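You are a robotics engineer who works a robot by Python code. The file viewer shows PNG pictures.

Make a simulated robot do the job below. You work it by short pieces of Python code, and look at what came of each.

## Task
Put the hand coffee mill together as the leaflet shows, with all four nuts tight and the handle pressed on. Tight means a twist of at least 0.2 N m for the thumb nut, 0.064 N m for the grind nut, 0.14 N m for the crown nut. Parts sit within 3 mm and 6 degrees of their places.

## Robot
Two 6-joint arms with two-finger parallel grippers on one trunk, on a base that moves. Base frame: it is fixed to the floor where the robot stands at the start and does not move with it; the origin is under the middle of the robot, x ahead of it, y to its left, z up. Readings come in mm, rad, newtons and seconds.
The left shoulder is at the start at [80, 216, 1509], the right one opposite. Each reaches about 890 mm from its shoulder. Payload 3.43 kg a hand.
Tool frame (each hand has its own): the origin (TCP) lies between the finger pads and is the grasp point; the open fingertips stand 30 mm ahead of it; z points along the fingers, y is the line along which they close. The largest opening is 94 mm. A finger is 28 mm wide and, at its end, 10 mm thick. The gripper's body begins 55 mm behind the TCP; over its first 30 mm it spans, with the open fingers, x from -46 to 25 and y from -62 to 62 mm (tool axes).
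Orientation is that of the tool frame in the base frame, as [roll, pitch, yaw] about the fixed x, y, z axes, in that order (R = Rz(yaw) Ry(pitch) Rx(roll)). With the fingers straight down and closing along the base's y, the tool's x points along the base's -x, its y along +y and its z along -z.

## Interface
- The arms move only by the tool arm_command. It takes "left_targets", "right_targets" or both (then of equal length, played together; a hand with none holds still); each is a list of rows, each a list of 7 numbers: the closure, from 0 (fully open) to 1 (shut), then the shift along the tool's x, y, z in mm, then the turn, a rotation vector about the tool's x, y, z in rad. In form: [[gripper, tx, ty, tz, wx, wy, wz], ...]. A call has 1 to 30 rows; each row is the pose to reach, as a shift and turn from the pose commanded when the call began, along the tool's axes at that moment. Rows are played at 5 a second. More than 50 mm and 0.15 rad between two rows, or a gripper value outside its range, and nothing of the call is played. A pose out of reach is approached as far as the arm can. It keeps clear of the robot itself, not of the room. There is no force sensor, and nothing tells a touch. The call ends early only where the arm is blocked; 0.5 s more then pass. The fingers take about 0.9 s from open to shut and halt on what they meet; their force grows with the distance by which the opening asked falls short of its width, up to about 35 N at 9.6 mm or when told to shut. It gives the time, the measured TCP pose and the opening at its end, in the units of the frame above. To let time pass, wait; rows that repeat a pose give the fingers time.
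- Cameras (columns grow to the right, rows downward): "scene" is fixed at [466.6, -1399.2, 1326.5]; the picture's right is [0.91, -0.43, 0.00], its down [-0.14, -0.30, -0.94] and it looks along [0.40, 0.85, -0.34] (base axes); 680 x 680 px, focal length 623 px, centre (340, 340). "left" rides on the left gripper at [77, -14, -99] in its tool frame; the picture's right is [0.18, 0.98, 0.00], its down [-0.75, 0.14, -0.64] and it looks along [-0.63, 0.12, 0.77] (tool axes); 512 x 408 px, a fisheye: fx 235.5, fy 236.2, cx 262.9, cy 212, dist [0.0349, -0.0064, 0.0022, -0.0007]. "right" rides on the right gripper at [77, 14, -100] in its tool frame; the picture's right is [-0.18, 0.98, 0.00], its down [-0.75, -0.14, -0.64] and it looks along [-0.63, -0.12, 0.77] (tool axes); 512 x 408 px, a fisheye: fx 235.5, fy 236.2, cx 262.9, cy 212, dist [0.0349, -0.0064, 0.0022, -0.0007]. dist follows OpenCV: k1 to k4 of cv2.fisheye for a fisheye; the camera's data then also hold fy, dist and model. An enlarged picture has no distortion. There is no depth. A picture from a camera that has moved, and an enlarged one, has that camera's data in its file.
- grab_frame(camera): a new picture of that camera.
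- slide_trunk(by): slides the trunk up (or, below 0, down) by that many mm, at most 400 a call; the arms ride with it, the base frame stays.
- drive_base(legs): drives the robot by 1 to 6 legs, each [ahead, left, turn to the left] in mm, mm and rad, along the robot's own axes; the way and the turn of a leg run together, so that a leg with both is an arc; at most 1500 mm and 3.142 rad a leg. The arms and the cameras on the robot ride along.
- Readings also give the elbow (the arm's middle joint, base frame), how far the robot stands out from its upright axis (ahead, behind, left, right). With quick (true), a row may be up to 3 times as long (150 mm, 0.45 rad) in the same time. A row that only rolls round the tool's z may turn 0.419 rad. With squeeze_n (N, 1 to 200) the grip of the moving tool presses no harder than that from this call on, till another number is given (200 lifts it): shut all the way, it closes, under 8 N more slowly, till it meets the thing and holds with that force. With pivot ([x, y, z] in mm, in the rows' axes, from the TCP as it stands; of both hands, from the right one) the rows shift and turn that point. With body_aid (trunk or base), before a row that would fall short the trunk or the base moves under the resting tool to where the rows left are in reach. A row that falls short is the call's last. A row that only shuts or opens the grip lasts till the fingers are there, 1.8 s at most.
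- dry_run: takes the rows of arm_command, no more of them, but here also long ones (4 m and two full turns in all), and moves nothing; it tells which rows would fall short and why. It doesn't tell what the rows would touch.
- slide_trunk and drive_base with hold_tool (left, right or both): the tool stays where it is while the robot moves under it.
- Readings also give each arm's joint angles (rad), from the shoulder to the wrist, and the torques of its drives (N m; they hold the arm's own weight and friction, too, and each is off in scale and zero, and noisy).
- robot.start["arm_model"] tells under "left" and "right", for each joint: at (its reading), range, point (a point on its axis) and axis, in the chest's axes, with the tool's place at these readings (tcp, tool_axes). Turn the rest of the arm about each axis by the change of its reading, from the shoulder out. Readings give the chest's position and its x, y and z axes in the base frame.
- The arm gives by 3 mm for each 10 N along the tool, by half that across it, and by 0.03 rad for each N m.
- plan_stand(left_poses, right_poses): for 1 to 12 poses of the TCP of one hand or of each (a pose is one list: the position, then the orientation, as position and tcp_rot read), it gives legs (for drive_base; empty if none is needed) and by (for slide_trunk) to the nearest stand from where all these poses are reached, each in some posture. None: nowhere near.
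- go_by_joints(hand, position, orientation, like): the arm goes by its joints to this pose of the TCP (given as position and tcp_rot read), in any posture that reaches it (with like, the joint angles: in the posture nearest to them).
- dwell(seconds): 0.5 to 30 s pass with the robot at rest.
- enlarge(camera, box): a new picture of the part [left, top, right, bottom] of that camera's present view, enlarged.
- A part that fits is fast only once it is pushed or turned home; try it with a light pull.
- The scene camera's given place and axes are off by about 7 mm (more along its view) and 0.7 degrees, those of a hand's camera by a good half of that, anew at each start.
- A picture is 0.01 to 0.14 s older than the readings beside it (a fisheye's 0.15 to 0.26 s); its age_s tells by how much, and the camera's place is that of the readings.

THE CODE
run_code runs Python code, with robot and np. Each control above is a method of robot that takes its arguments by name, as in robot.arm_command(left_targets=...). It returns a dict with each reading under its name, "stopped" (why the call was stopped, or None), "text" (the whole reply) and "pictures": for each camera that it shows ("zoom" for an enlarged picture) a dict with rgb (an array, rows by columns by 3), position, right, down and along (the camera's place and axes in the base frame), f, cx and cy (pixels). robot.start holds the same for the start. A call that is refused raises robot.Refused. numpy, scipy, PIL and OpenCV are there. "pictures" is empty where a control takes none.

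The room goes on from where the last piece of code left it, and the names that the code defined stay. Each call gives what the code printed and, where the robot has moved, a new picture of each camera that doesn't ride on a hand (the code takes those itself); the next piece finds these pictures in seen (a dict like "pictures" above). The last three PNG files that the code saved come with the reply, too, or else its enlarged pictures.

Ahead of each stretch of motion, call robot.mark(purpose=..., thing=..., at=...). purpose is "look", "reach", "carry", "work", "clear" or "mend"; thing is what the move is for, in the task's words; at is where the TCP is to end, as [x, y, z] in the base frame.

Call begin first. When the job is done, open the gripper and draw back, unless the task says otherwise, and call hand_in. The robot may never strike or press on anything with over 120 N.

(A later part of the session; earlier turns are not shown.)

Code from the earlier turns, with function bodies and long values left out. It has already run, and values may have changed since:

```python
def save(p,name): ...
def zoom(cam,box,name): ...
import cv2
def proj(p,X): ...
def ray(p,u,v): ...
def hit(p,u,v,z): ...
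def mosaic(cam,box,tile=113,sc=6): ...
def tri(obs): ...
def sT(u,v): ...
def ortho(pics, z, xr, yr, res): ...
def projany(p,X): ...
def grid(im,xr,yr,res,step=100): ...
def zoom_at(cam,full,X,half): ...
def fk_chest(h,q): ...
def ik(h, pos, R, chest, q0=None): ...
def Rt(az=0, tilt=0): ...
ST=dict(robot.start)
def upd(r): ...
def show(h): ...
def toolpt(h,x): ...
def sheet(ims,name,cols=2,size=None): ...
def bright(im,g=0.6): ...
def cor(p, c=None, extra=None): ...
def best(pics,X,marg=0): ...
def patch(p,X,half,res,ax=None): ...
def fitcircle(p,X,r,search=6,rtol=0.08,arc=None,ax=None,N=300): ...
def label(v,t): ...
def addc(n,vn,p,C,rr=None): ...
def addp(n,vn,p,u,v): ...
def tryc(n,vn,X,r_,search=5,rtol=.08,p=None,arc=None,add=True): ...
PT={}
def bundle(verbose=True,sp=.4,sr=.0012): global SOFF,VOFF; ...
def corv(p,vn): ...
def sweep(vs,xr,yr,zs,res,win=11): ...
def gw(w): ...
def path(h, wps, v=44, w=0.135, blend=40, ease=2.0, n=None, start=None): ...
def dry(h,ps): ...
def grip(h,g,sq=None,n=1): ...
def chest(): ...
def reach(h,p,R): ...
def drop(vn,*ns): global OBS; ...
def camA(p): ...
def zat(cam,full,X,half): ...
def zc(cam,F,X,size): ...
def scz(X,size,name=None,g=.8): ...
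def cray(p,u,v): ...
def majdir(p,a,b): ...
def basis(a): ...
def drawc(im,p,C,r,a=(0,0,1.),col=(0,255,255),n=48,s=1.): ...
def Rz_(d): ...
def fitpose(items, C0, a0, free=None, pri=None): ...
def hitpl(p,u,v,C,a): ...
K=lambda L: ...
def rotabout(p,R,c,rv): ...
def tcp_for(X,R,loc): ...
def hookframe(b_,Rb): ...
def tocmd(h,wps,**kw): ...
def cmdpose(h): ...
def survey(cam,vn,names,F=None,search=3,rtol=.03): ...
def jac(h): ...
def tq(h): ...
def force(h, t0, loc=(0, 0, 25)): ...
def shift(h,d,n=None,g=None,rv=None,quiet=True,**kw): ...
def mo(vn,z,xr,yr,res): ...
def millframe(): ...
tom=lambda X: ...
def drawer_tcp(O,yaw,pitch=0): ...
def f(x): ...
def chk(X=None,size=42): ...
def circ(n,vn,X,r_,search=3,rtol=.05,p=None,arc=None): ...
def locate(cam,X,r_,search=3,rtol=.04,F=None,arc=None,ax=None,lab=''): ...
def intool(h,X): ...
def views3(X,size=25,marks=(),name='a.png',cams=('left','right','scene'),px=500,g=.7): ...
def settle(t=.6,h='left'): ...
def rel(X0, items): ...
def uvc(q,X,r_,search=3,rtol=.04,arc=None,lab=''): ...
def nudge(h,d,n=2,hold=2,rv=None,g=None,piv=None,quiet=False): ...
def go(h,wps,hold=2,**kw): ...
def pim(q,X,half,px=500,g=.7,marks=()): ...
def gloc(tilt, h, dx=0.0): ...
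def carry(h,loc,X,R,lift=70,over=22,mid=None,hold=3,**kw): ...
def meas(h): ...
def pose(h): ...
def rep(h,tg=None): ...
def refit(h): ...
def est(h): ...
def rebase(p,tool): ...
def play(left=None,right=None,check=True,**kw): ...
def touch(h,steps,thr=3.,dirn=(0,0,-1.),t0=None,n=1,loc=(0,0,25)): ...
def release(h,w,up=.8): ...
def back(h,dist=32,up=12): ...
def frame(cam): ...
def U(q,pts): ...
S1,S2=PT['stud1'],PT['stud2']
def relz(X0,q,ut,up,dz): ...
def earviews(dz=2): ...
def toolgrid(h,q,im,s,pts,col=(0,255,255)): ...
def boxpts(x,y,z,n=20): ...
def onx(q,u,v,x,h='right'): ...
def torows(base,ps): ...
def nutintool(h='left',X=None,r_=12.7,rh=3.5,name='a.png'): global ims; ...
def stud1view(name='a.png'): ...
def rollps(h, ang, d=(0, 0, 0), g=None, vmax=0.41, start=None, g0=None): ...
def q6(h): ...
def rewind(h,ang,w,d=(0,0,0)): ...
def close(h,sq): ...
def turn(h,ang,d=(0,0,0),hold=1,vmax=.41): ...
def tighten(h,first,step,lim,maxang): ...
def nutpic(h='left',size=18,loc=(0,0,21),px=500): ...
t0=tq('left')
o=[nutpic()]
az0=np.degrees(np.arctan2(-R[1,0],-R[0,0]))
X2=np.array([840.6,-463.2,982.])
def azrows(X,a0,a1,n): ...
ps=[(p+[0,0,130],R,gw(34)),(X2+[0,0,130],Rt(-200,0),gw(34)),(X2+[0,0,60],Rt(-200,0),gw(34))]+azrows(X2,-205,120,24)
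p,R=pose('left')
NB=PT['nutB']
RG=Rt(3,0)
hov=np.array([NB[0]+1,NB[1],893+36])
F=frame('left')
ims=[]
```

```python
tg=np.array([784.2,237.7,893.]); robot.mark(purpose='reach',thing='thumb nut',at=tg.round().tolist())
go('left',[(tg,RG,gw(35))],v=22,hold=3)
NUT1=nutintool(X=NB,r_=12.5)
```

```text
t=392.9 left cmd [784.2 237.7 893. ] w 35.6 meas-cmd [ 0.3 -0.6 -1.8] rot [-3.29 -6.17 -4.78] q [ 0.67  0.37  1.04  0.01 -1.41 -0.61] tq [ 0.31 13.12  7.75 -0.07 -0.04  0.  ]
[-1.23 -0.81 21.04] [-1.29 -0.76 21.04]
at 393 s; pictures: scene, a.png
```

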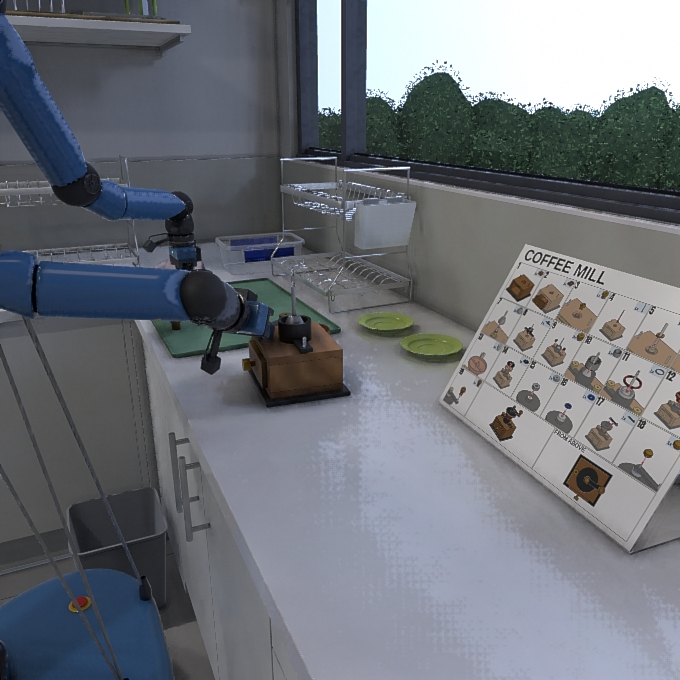

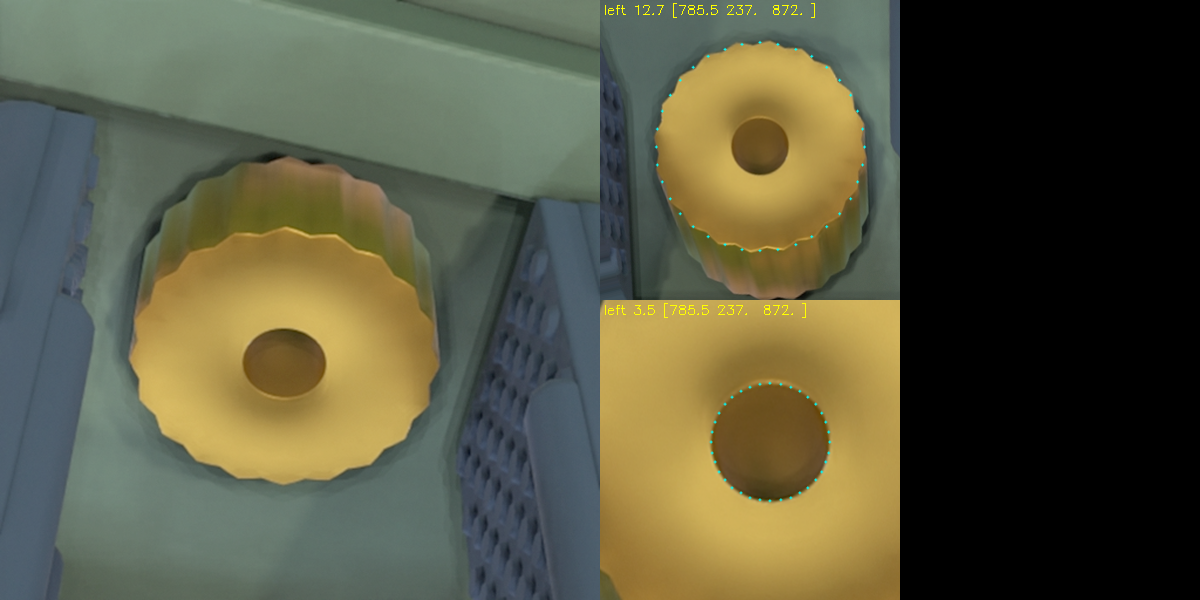

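```python
close('left',18)
p,R=pose('left'); RP=Rt(120,0)
tg=np.array([840.9,-463.2,1004.])
robot.mark(purpose='carry',thing='thumb nut',at=tg.round().tolist())
go('left',[(p+[0,0,60],Rt(5,0)),([815,-120,1085],Rt(62,0)),([836,-345,1122],Rt(104,0)),(tg+[0,14,118],Rt(118,0)),(tg+[0,0,70],RP),(tg,RP)],blend=22,hold=3)
V=views3(S2+[0,0,4],24,[(S2,3),(S2-[0,0,16],3)],px=600)
```

```text
Traceback (most recent call last):
  File "code155", line 5, in <module>
    go('left',[(p+[0,0,60],Rt(5,0)),([815,-120,1085],Rt(62,0)),([836,-345,1122],Rt(104,0)),(tg+[0,14,118],Rt(118,0)),(tg+[0,0,70],RP),(tg,RP)],blend=22,hold=3)
    ~~^^^^^^^^^^^^^^^^^^^^^^^^^^^^^^^^^^^^^^^^^^^^^^^^^^^^^^^^^^^^^^^^^^^^^^^^^^^^^^^^^^^^^^^^^^^^^^^^^^^^^^^^^^^^^^^^^^^^^^^^^^^^^^^^^^^^^^^^^^^^^^^^^^^^^^^^^
  File "code91", line 4, in go
    ps=path(h,wps,**kw); return play(**{h:ps+[ps[-1]]*hold},**pk)
                                ~~~~^^^^^^^^^^^^^^^^^^^^^^^^^^^^^
  File "code102", line 34, in play
    if 'every row' not in r['text']: raise RuntimeError(r['text'])
                                     ^^^^^^^^^^^^^^^^^^^^^^^^^^^^^
RuntimeError: left hand would fall short: row 10, 11, 12, 13, 14, 15, 16, 17, 18, 19 (row 10: joint 5 at its end (1 is at the shoulder); short by 22.0 mm and 0.052 rad; another posture of the arm reaches the last pose; with body_aid the robot looks for a place from which the rows are in reach)
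at 395 s; pictures: scene
```

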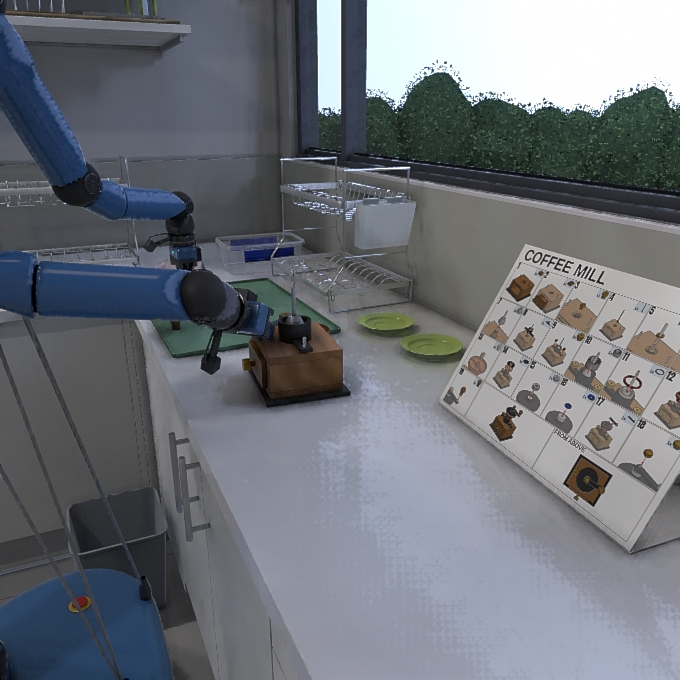

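```python
wps=[(p+[0,0,55],Rt(5,0)),([858,-60,1015],Rt(55,0)),([872,-290,1092],Rt(96,0)),([862,-360,1114],Rt(108,0)),(tg+[3,16,110],Rt(118,0)),(tg+[0,0,70],RP),(tg,RP)]
for w_ in wps: print(reach('left',w_[0],w_[1]) if False else ik('left',w_[0],w_[1],chest(),[0,.4,0,1.2,0,-1.6,1.]))
go('left',wps,blend=22,hold=3)
V=views3(S2+[0,0,4],24,[(S2,3),(S2-[0,0,16],3)],px=600)
```

```text
(array([ 0.67,  0.33,  0.  ,  1.27, -0.  , -1.61, -0.57]), 3.243928404547121e-13)
(array([-0.01,  0.27,  0.  ,  1.58,  0.  , -1.85,  0.98]), 1.2901656925226e-13)
(array([-0.47,  0.51,  0.  ,  1.45,  0.  , -1.96,  2.15]), 2.7424794286883984e-13)
(array([-0.59,  0.61,  0.  ,  1.35,  0.  , -1.96,  2.48]), 1.1503728361650166e-11)
(array([-0.73,  0.73,  0.  ,  1.12,  0.  , -1.86,  2.8 ]), 6.558755855993319e-13)
(array([-0.76,  0.75,  0.  ,  0.97,  0.  , -1.72,  2.86]), 4.2074643272435963e-13)
(array([-0.76,  0.78,  0.  ,  0.69,  0.  , -1.47,  2.86]), 1.549988030176516e-13)
t=403.9 left cmd [ 840.9 -463.2 1004. ] w 23.7 meas-cmd [-1.4  2.4 -0.7] rot [ 1.8  -3.11  2.2 ] q [-0.76  0.78  0.7  -0.   -1.47  2.86] tq [ 0.57 19.03  8.24 -0.09 -0.08 -0.05]
at 404 s; pictures: scene, a.png
```

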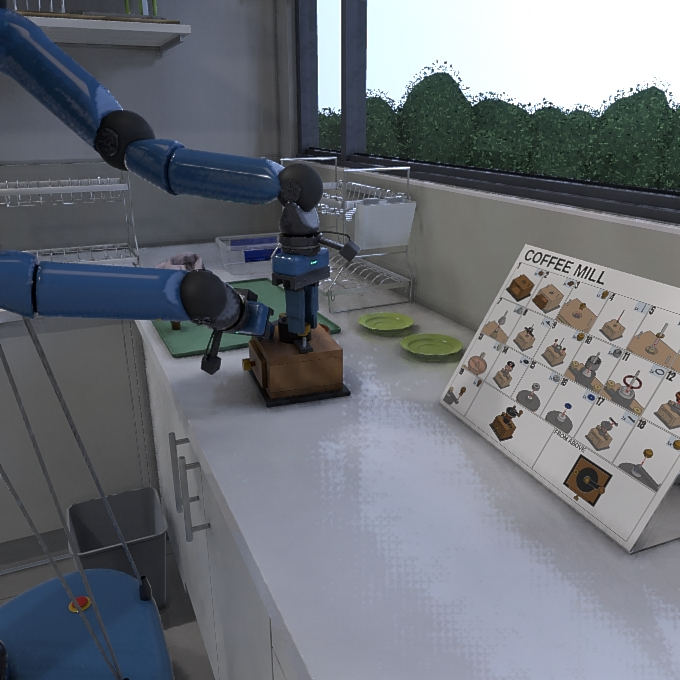

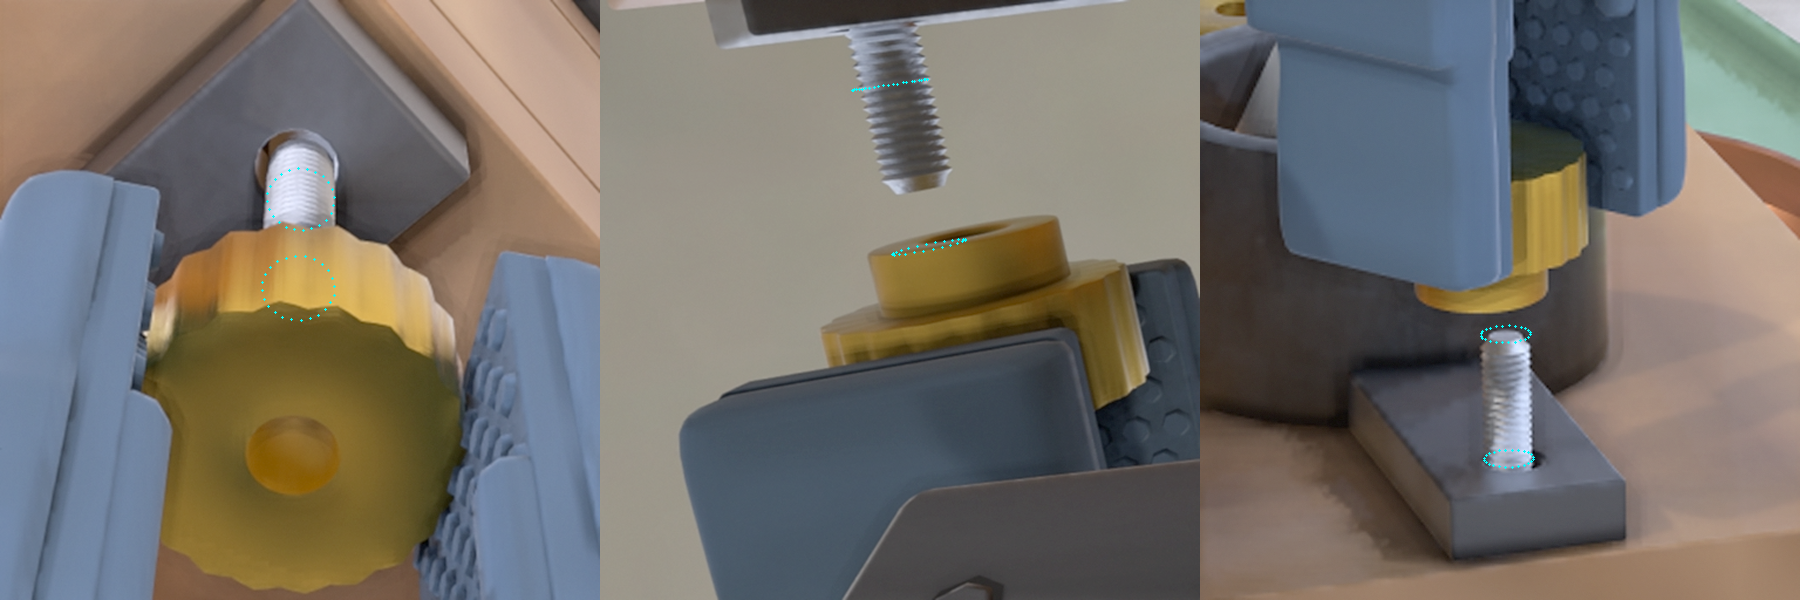

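```python
d_=rel(S2,[(V['right'],(319,190),(363,236),0),(V['scene'],(305,335),(282,292),0)])
d3=rel(S2,[(V['right'],(319,190),(363,236),0),(V['scene'],(305,335),(282,292),0),(V['left'],(299,260),(293,455),18.3)])
t0=tq('left')
nudge('left',[-d3[0]*.8,-d3[1]*.8,-3],n=2,hold=2)
V=views3(S2+[0,0,4],24,[],px=600)
```

```text
offset [-1.86  2.46  5.04] res [0.04, 0.04]
offset [-1.98  2.52  5.1 ] res [0.07, 0.18, 0.23]
t=404.8 left cmd [ 842.49 -465.22 1001.  ] w 23.7 meas-cmd [-1.09  0.62 -0.3 ] rot [ 1.8  -3.11  2.2 ] q [-0.76  0.8   0.64 -0.   -1.44  2.86] tq [ 0.53 18.98  8.2  -0.07 -0.06 -0.02]
at 405 s; pictures: scene, a.png
```

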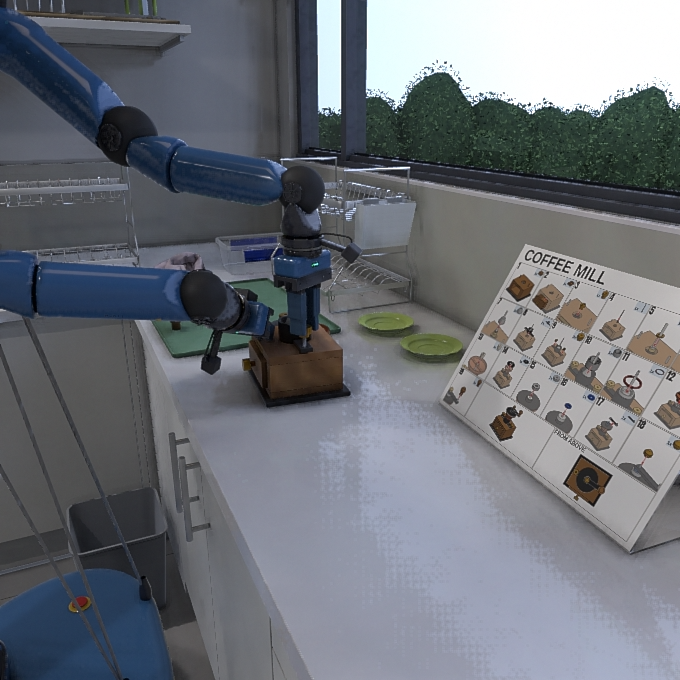

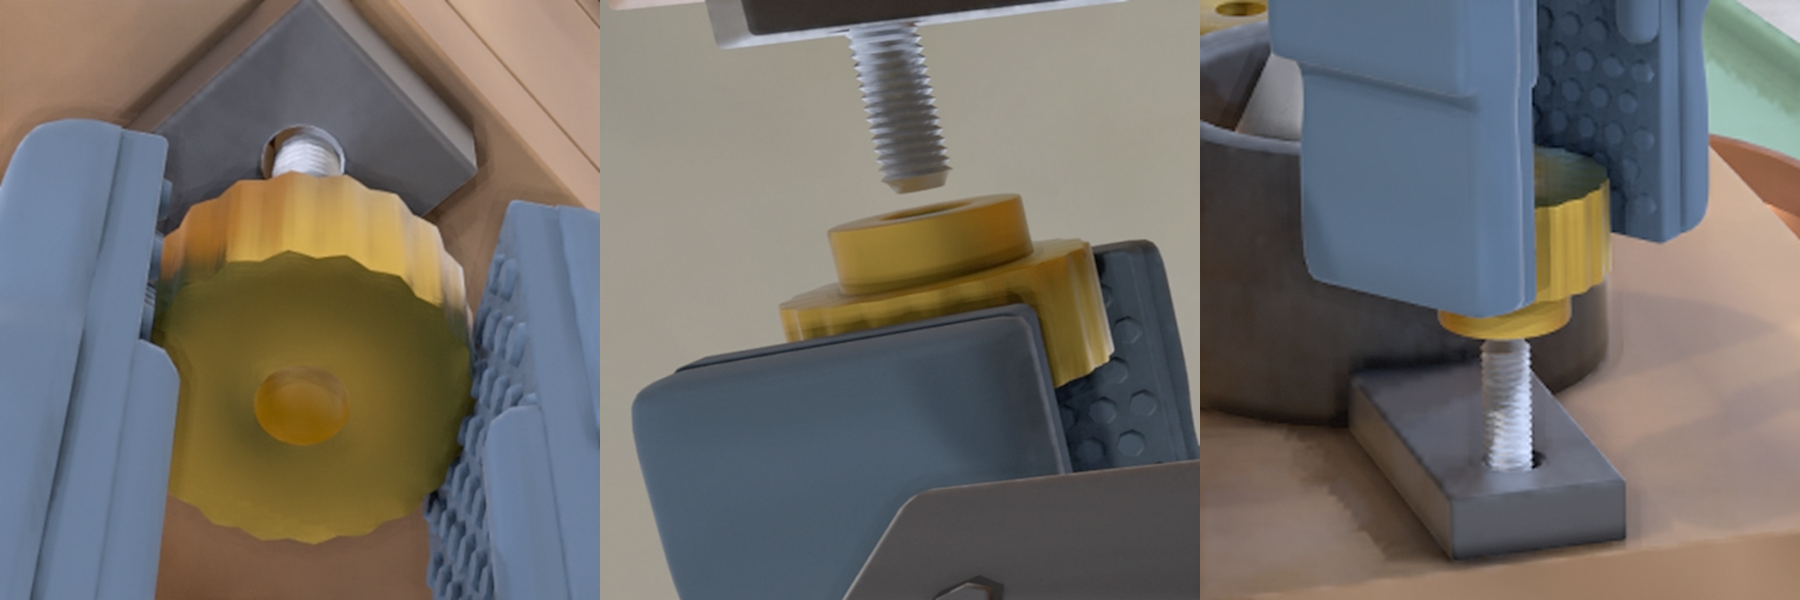

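```python
hitq=touch('left',[4,8,2.5,1.2],thr=4,t0=t0)
def stud2view():
    Fr=frame('right'); p=zc('right',Fr,S2-[0,0,12],20); return [cv2.resize(bright(p['rgb'],.6),(500,500),interpolation=cv2.INTER_CUBIC)]
o=stud2view()
if pose('left')[0][2]<989:
    robot.mark(purpose='work',thing='thumb nut',at=pose('left')[0].round().tolist())
    turn('left',5.72); print(force('left',t0)); o+=stud2view()
sheet(o,'a.png',2)
```

```text
step 4 cmd [ 842.49 -465.22  997.  ] dev [-0.59  1.32 -0.5 ] F [ 0.03  0.33 -0.03]
  step 8 cmd [ 842.49 -465.22  989.  ] dev [-1.39  1.62 -0.4 ] F [0.02 0.32 0.38]
  step 2.5 cmd [ 842.49 -465.22  986.5 ] dev [-0.69  1.72  0.4 ] F [-0.97  0.93  0.06]
  step 1.2 cmd [ 842.49 -465.22  985.3 ] dev [-0.69  1.72  1.6 ] F [-1.39  1.41  1.78]
t=410.8 left cmd [ 842.49 -465.22  985.3 ] w 23.7 meas-cmd [-0.49  1.42 -0.8 ] rot [ 3.13 -3.91 -1.98] q [-0.76  0.84  0.51 -0.   -1.35 -2.86] tq [ 0.52 19.25  7.55  0.01  0.27 -0.04]
[-0.86  1.24  1.86]
at 411 s; pictures: scene, a.png
```

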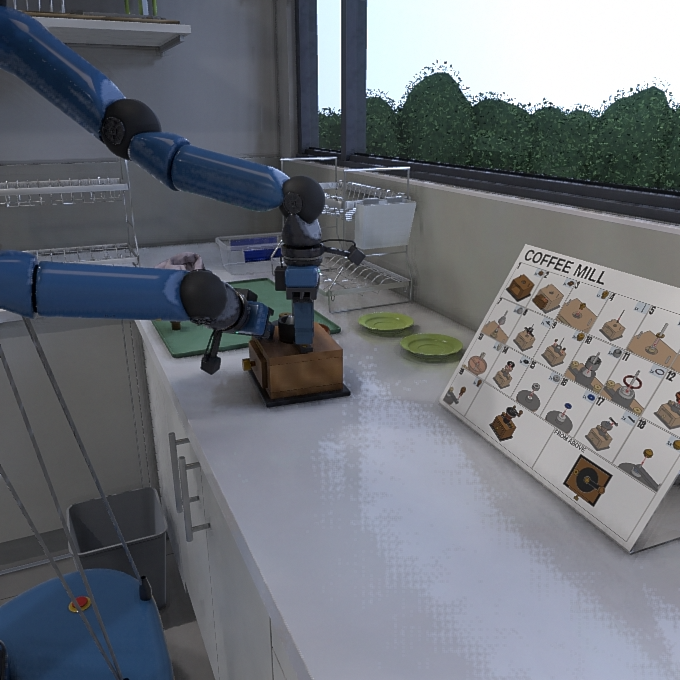

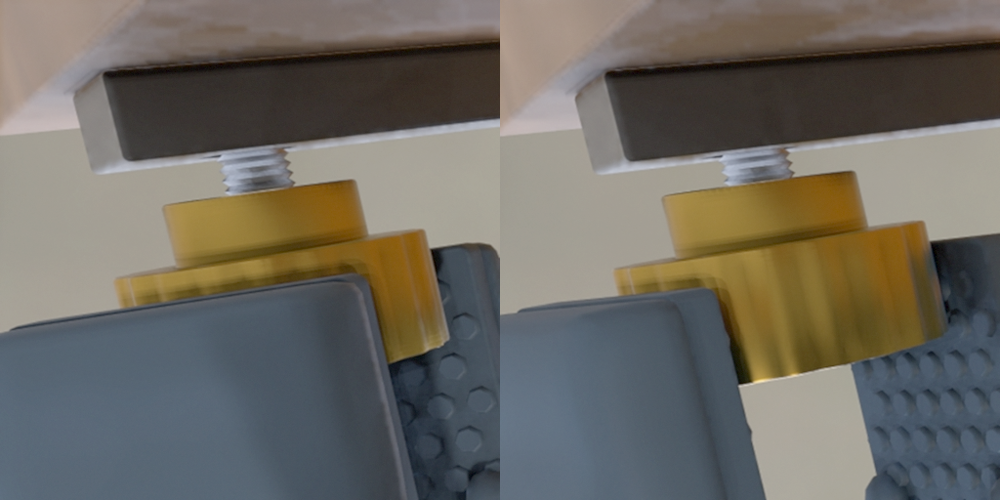

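```python
o=[]
for k in range(3):
    rewind('left',5.72,33,d=(-.1,.1,-.1) if k==0 else (0,0,0)); t0=tq('left'); close('left',18); print('w',ST['left_width'],force('left',t0))
    turn('left',5.72,d=(0,0,-.85),hold=0); print(force('left',t0))
    o+=stud2view()
sheet(o,'a.png',3)
```

```text
w 25.0 [-1.81 -2.11 -0.75]
t=419.7 left cmd [ 842.39 -465.12  984.35] w 23.7 meas-cmd [ 1.41 -0.38 -0.95] rot [ 4.53 -1.25 -0.99] q [-0.76  0.86  0.47 -0.   -1.33 -2.86] tq [-0.19 21.7   9.08  0.27  0.25 -0.07]
[ 0.17  1.76 -2.91]
w 25.0 [-3.52 -0.33 -0.28]
t=429.2 left cmd [ 842.39 -465.12  983.5 ] w 23.3 meas-cmd [ 0.41  0.02 -1.2 ] rot [ 1.83 -2.09  1.01] q [-0.76  0.85  0.48 -0.   -1.33 -2.86] tq [-1.58 18.1   7.25  0.37 -0.18 -0.03]
[2.29 1.56 1.57]
w 25.0 [-1.41 -1.46 -2.02]
t=438.9 left cmd [ 842.39 -465.12  982.65] w 23.3 meas-cmd [ 0.41 -0.08  0.15] rot [-0.41 -2.05 -1.99] q [-0.76  0.85  0.48  0.   -1.33 -2.86] tq [ 1.86 22.62  9.39 -0.72  0.    0.02]
[-1.74 -2.05 -6.52]
at 439 s; pictures: scene, a.png
```

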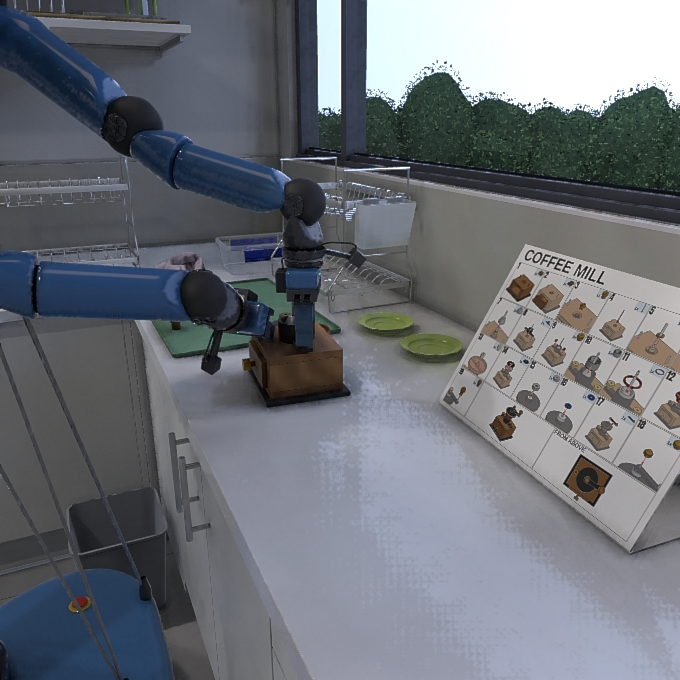

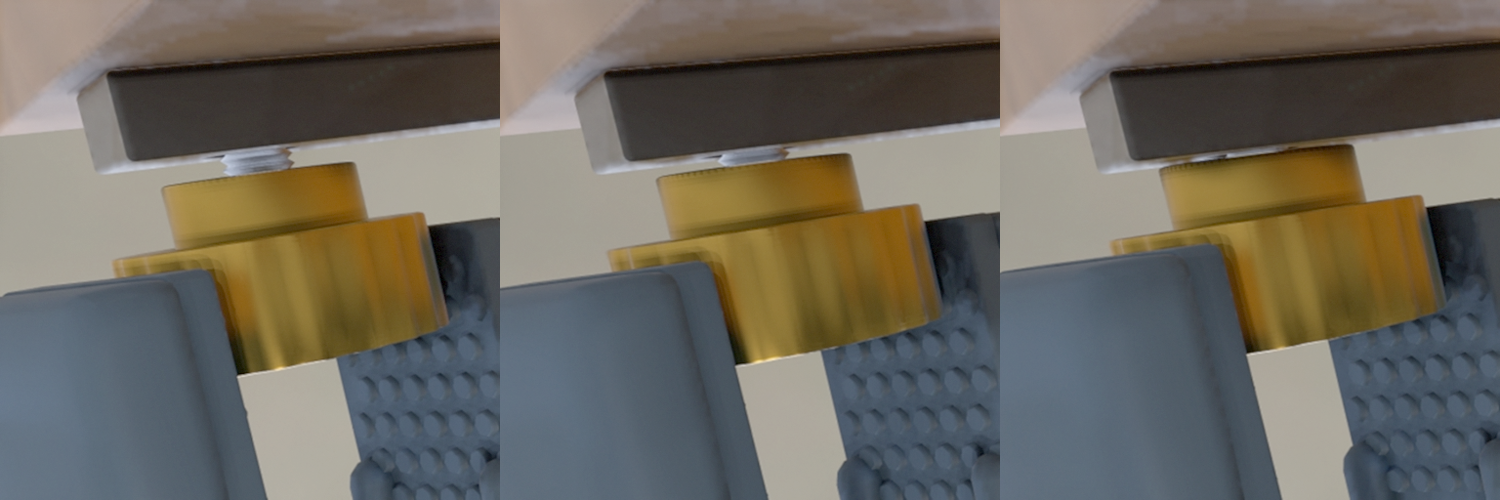

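```python
rewind('left',5.72,33,d=(0,0,-.3)); t0=tq('left'); close('left',34); settle(.6); print(t0)
o=[nutpic()]
tighten('left',4.2,.4,.41,5.8); o.append(nutpic()); o+=stud2view()
sheet(o,'a.png',3)
```

```text
t=445.2 left cmd [ 842.39 -465.12  982.35] w 24.4 meas-cmd [-1.79  0.62 -2.45] rot [ 0.92 -3.61 -5.8 ] q [-0.76  0.85  0.48 -0.   -1.33  2.85] tq [ 1.03 20.87  7.86 -0.24  0.36  0.03]
[ 0.81 19.41  7.21 -0.06  0.04 -0.04]
  turned 4.20 tq6 -0.25 lag 9 w 23.4 q6 -1.33
  turned 4.60 tq6 -0.42 lag 11 w 23.4 q6 -1.73
at 449 s; pictures: scene, a.png
```

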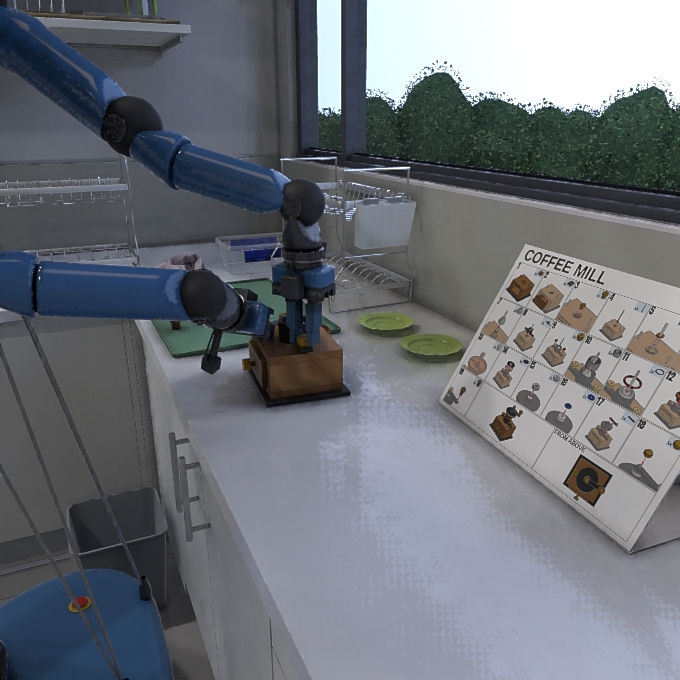

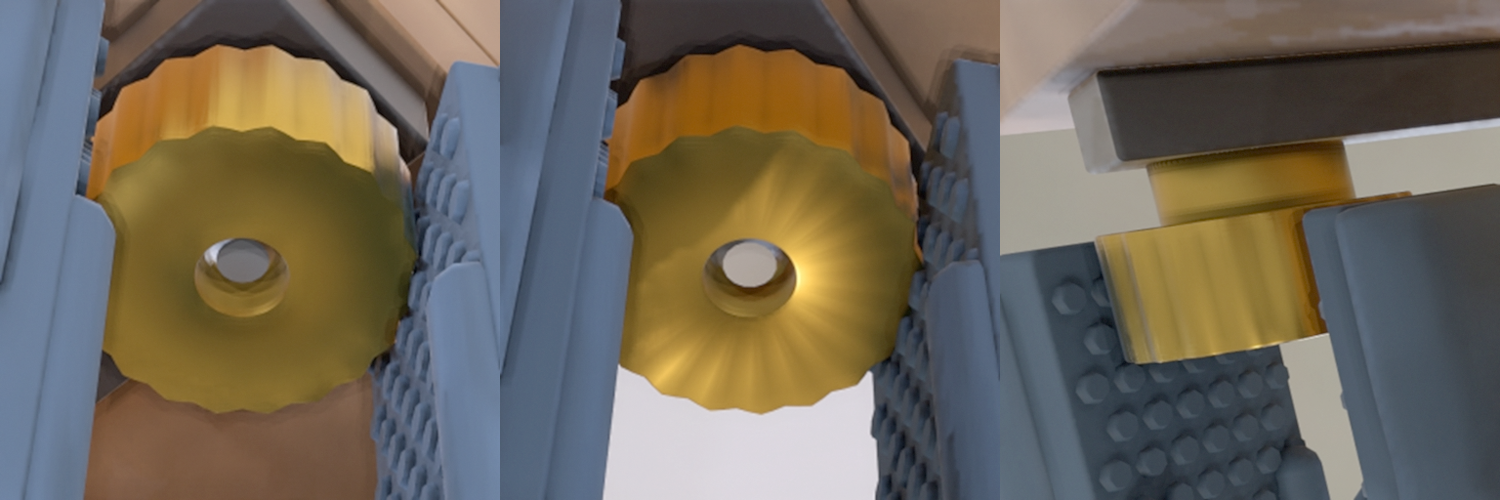

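```python
tighten('left',.35,.35,.6,.35)
p,R=pose('left'); az0=np.degrees(np.arctan2(-R[1,0],-R[0,0])); print(az0)
robot.mark(purpose='clear',thing='thumb nut',at=(p+[0,0,100]).round().tolist())
play(left=[(p,R,gw(33))],quiet=True)
RG=Rt(0,40); RL=gloc(40,4); Xr=np.array([898.7,110.,877.6-3])
tg=tcp_for(Xr,RG,RL); hov=tg+[-8,0,40]
OBS=(np.array([733.,-513,1006]),Rt(51,58))
pr,Rr=pose('right')
robot.mark(purpose='reach',thing='ring burr',at=hov.round().tolist())
psr=path('right',[(pr+[-3,-3,22],Rr,gw(8)),(pr+[-30,-60,42],Rt(48,58),gw(50)),(OBS[0],OBS[1],gw(76))],v=30,blend=15)
psl=path('left',[(p+[0,0,60],Rt(az0+12,0),gw(33)),(p+[1,12,125],Rt(az0+32,0),gw(33)),([860,-350,1112],Rt(az0+56,0),gw(40)),([872,-250,1075],Rt(az0+84,4),gw(50)),([880,-60,1010],Rt(-35,26),gw(66)),(hov+[-4,-30,25],Rt(-6,38),gw(68)),(hov,RG,gw(68))],w=.145,blend=22)
print(len(psl),len(psr))
play(left=psl+[psl[-1]]*3,right=psr,squeeze_n=25)
F=frame('left'); ims=[]
C1=locate('left',PT['ring'],24,F=F,rtol=.03)
p=zc('left',F,PT['ring']-[0,0,10],36)
sheet([cv2.resize(bright(p['rgb'],.7),(600,600),interpolation=cv2.INTER_CUBIC),ims[0]],'a.png',2)
HT=np.array([848.6,-397.5,972.3])
V=views3(HT,85,[(HT,30),(HT,24.5)],cams=('right','scene'),name='b.png',px=800)
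```

```text
turned 0.35 tq6 -0.52 lag 11 w 23.4 q6 -2.08
-163.61410858975785
23 7
t=456.9 left cmd [881.82 110.   942.9 ] w 68.3 meas-cmd [ 0.78  1.2  -0.5 ] rot [ 4.29  2.12 -2.  ] q [ 0.45  0.07  1.46  0.36 -0.92 -0.58] tq [0.28 8.78 8.6  0.23 0.53 0.04]
t=456.9 right cmd [ 733. -513. 1006.] w 76.5 meas-cmd [-0.2  0.6  0.9] rot [ 1.57 -2.36 -5.88] q [ 0.66 -0.24  1.82  1.01 -1.56 -1.55] tq [-0.15  4.68  7.1   1.04  0.04 -0.02]
at 457 s; pictures: scene, a.png, b.png
```

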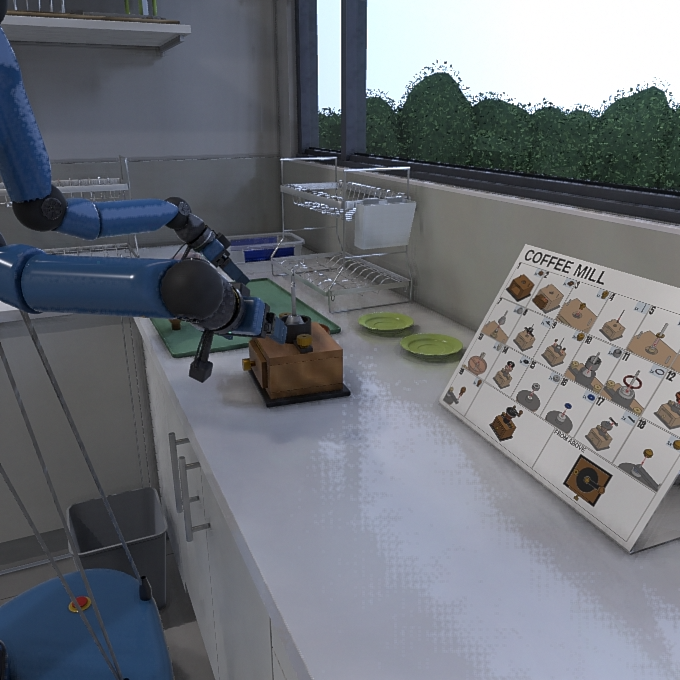

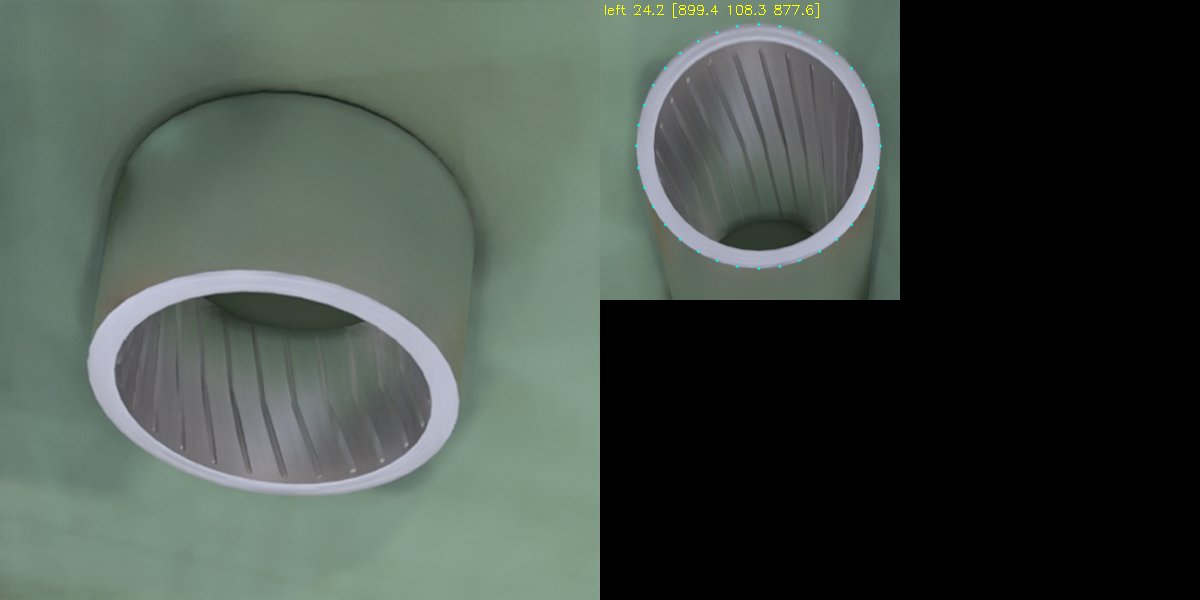

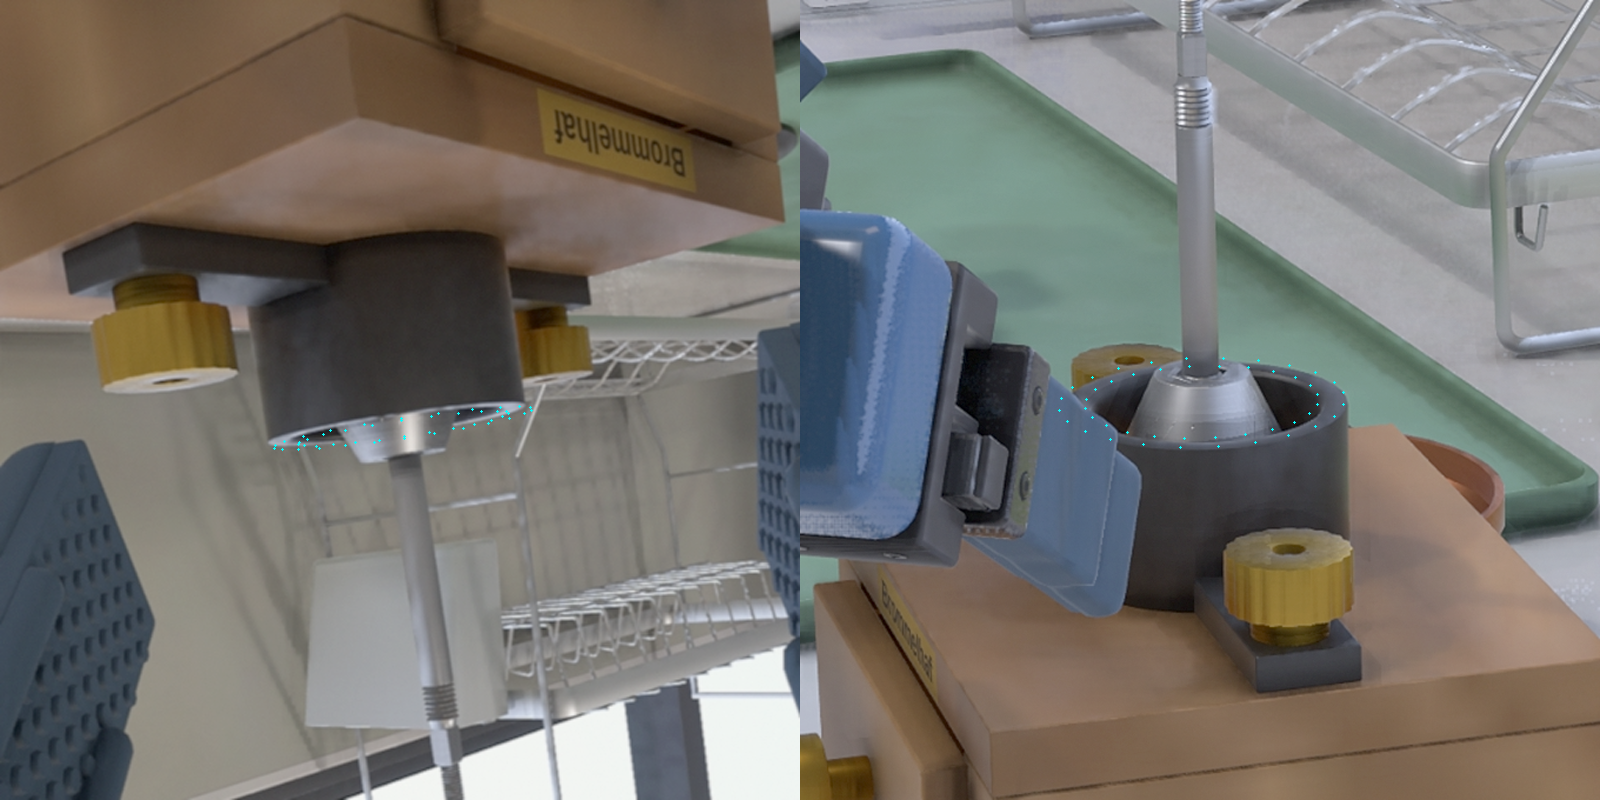

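```python
RL=gloc(40,4); Xr=np.array([899.0,109.0,877.6-2.8]); tg=tcp_for(Xr,RG,RL)
robot.mark(purpose='reach',thing='ring burr',at=tg.round().tolist())
go('left',[(tg+[-1,0,15],RG,gw(64)),(tg,RG,gw(60))],v=22,hold=1)
close('left',25); settle(.7)
F=frame('left'); ims=[]
C1=locate('left',Xr+[0,0,2.8],24,F=F,rtol=.03)
p=zc('left',F,PT['ring']-[0,0,10],40); RING0=cor(p); im=cv2.resize(bright(p['rgb'],.7),(800,800),interpolation=cv2.INTER_CUBIC); s=800/p['rgb'].shape[0]
for z in(853.7,877.6): drawc(im,RING0,[899.2,108.7,z],24,s=s,n=60)
sheet([im,ims[0]],'a.png',2); print(intool('left',[899.2,108.7,853.7]))
```

```text
t=458.5 left cmd [890.12 109.   903.1 ] w 60.0 meas-cmd [-0.12 -1.1   0.8 ] rot [ 3.52  1.12 -3.64] q [ 0.44  0.11  1.28  0.39 -0.78 -0.63] tq [0.21 9.76 8.63 0.19 0.61 0.04]
t=460.7 left cmd [890.12 109.   903.1 ] w 47.1 meas-cmd [ 1.28 -0.3  -0.1 ] rot [ 3.52  1.12 -3.64] q [ 0.44  0.11  1.29  0.39 -0.79 -0.63] tq [ 0.3   9.3   8.2   0.24  0.47 -0.04]
[24.8  -0.3  43.68]
at 462 s; pictures: scene, a.png
```

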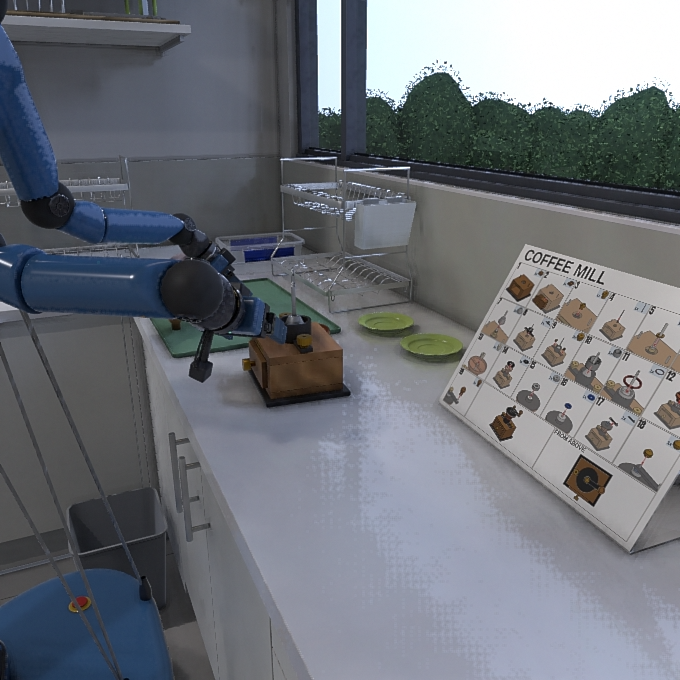

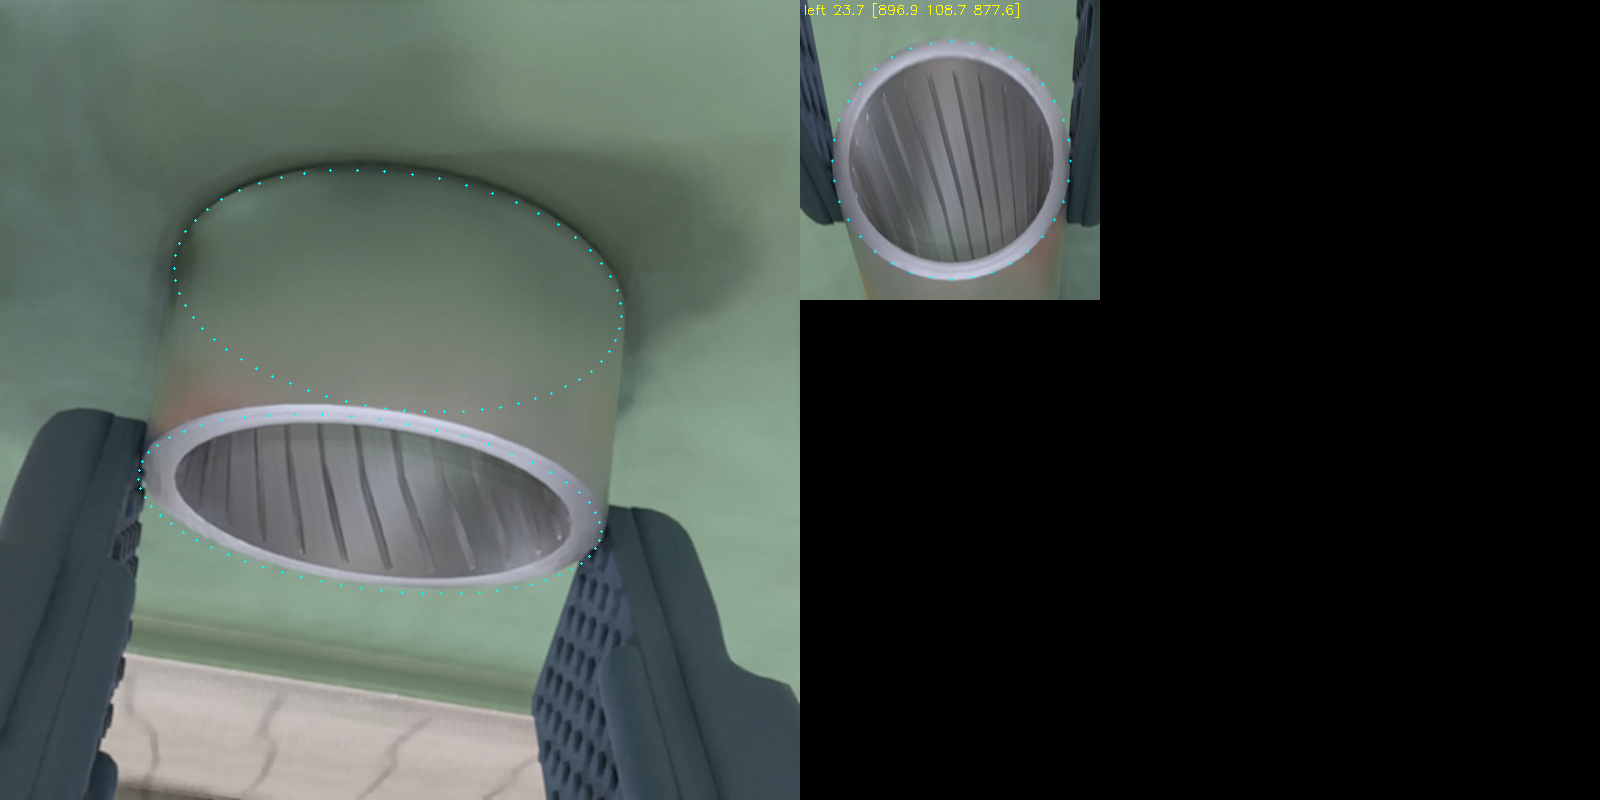

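```python
RL=np.array([25.3,-.2,44.1]); RP=Rt(-16,40); AX=np.array([849.6,-398.6,0])
p,R=pose('left')
top=tcp_for(AX+[0,0,1075],RP,RL); tg=tcp_for(AX+[0,0,976.5],RP,RL); print(top,tg)
robot.mark(purpose='carry',thing='ring burr',at=tg.round().tolist())
go('left',[(p+[-2,0,65],R),([862,-150,1100],Rt(-8,40)),(top+[0,45,8],RP),(top,RP),(top-[0,0,30],RP),(tg,RP)],blend=18,hold=3)
V=views3(HT+[0,0,8],40,[(HT,30),(toolpt('left',RL)[0],24,(0,0,1.),(255,255,0))],px=660)
```

```text
[ 841.04 -395.94 1125.05] [ 841.04 -395.94 1026.55]
t=467.6 left cmd [ 841.04 -395.94 1026.55] w 47.1 meas-cmd [ 0.76  0.34 -1.15] rot [-2.53  3.97  2.71] q [-0.79  0.21  1.54 -0.35 -1.15  0.56] tq [ 0.48 12.6   9.   -0.61  0.85  0.05]
at 468 s; pictures: scene, a.png
```

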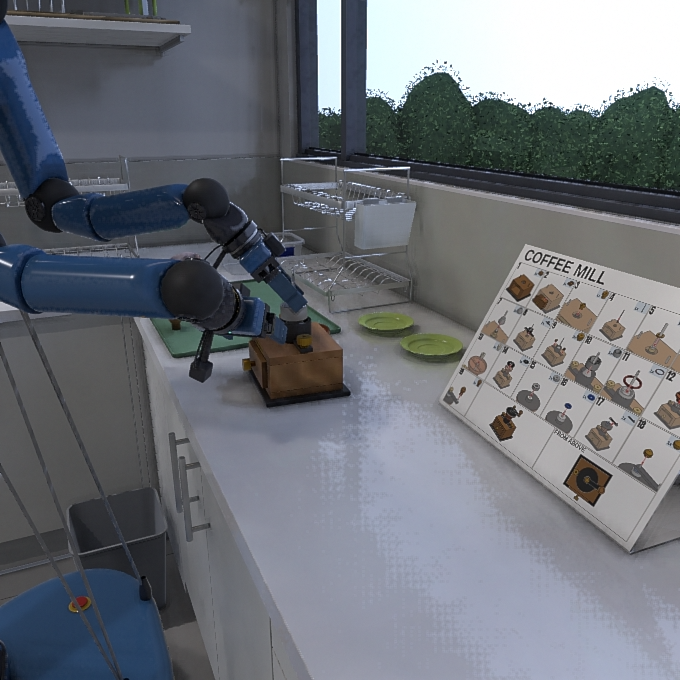

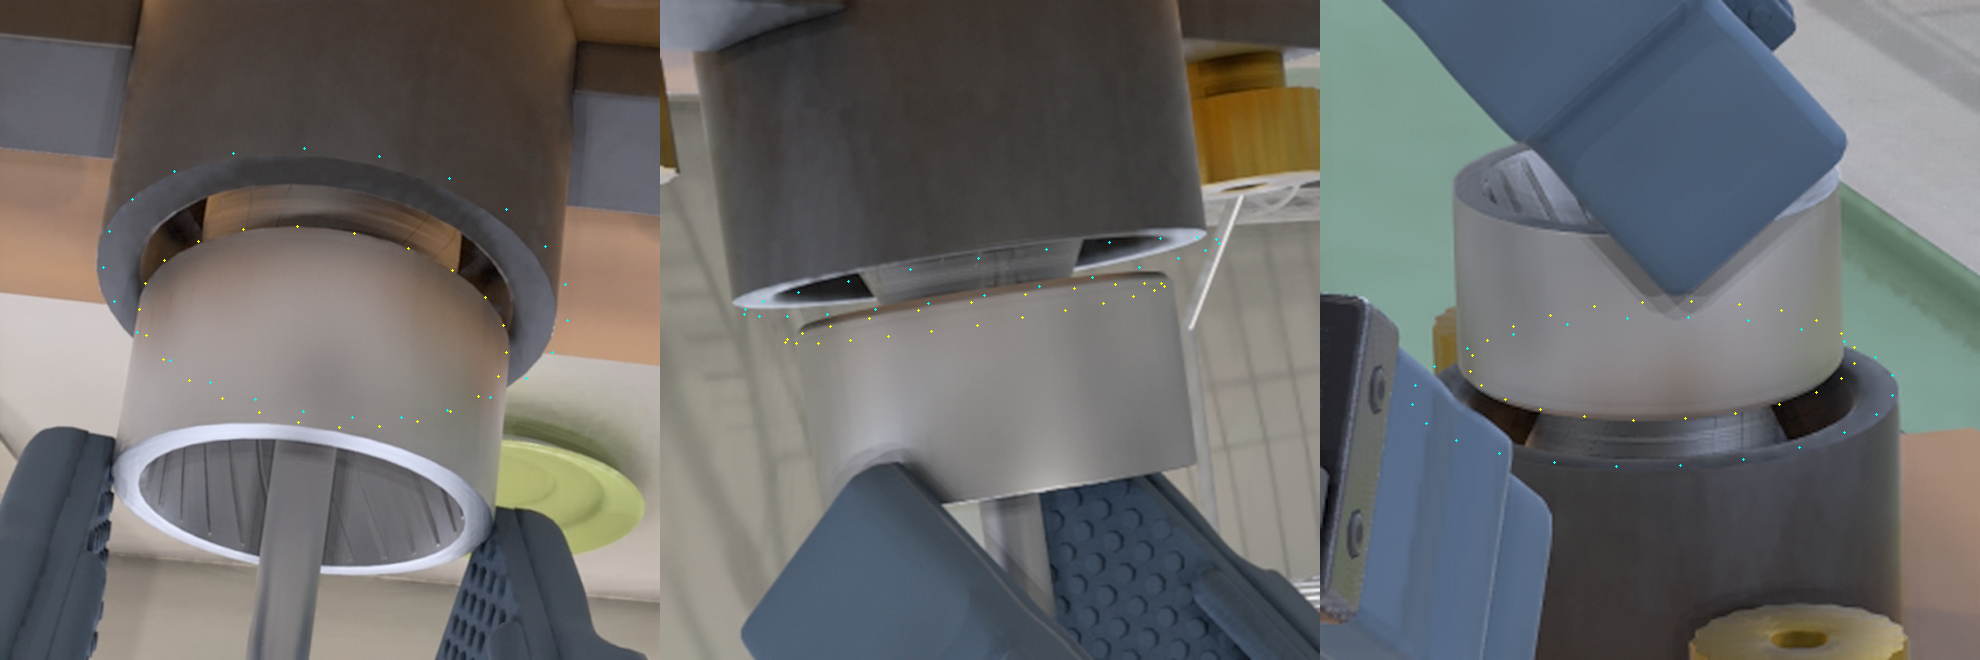

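```python
d_=rel(HT,[(V['right'],(309.5,267.5),(323.5,303.5),0),(V['scene'],(336.5,394),(331,355),0),(V['left'],(327,282),(323.5,330),0)])
t0=tq('left')
shift('left',[-d_[0]*.8,-d_[1]*.8,-3.5],n=2)
hitq=touch('left',[2.5,3],thr=3.5,t0=t0)
V=views3(HT+[0,0,5],40,[],px=660)
```

```text
offset [-0.14  0.6   5.39] res [0.96, 0.45, 1.37]
  step 2.5 cmd [ 841.15 -396.42 1020.55] dev [-0.85 -0.18  0.25] F [ 0.35 -0.   -0.11]
  step 3 cmd [ 841.15 -396.42 1017.55] dev [-0.35 -0.38  2.55] F [1.26 1.93 4.66]
at 471 s; pictures: scene, a.png
```

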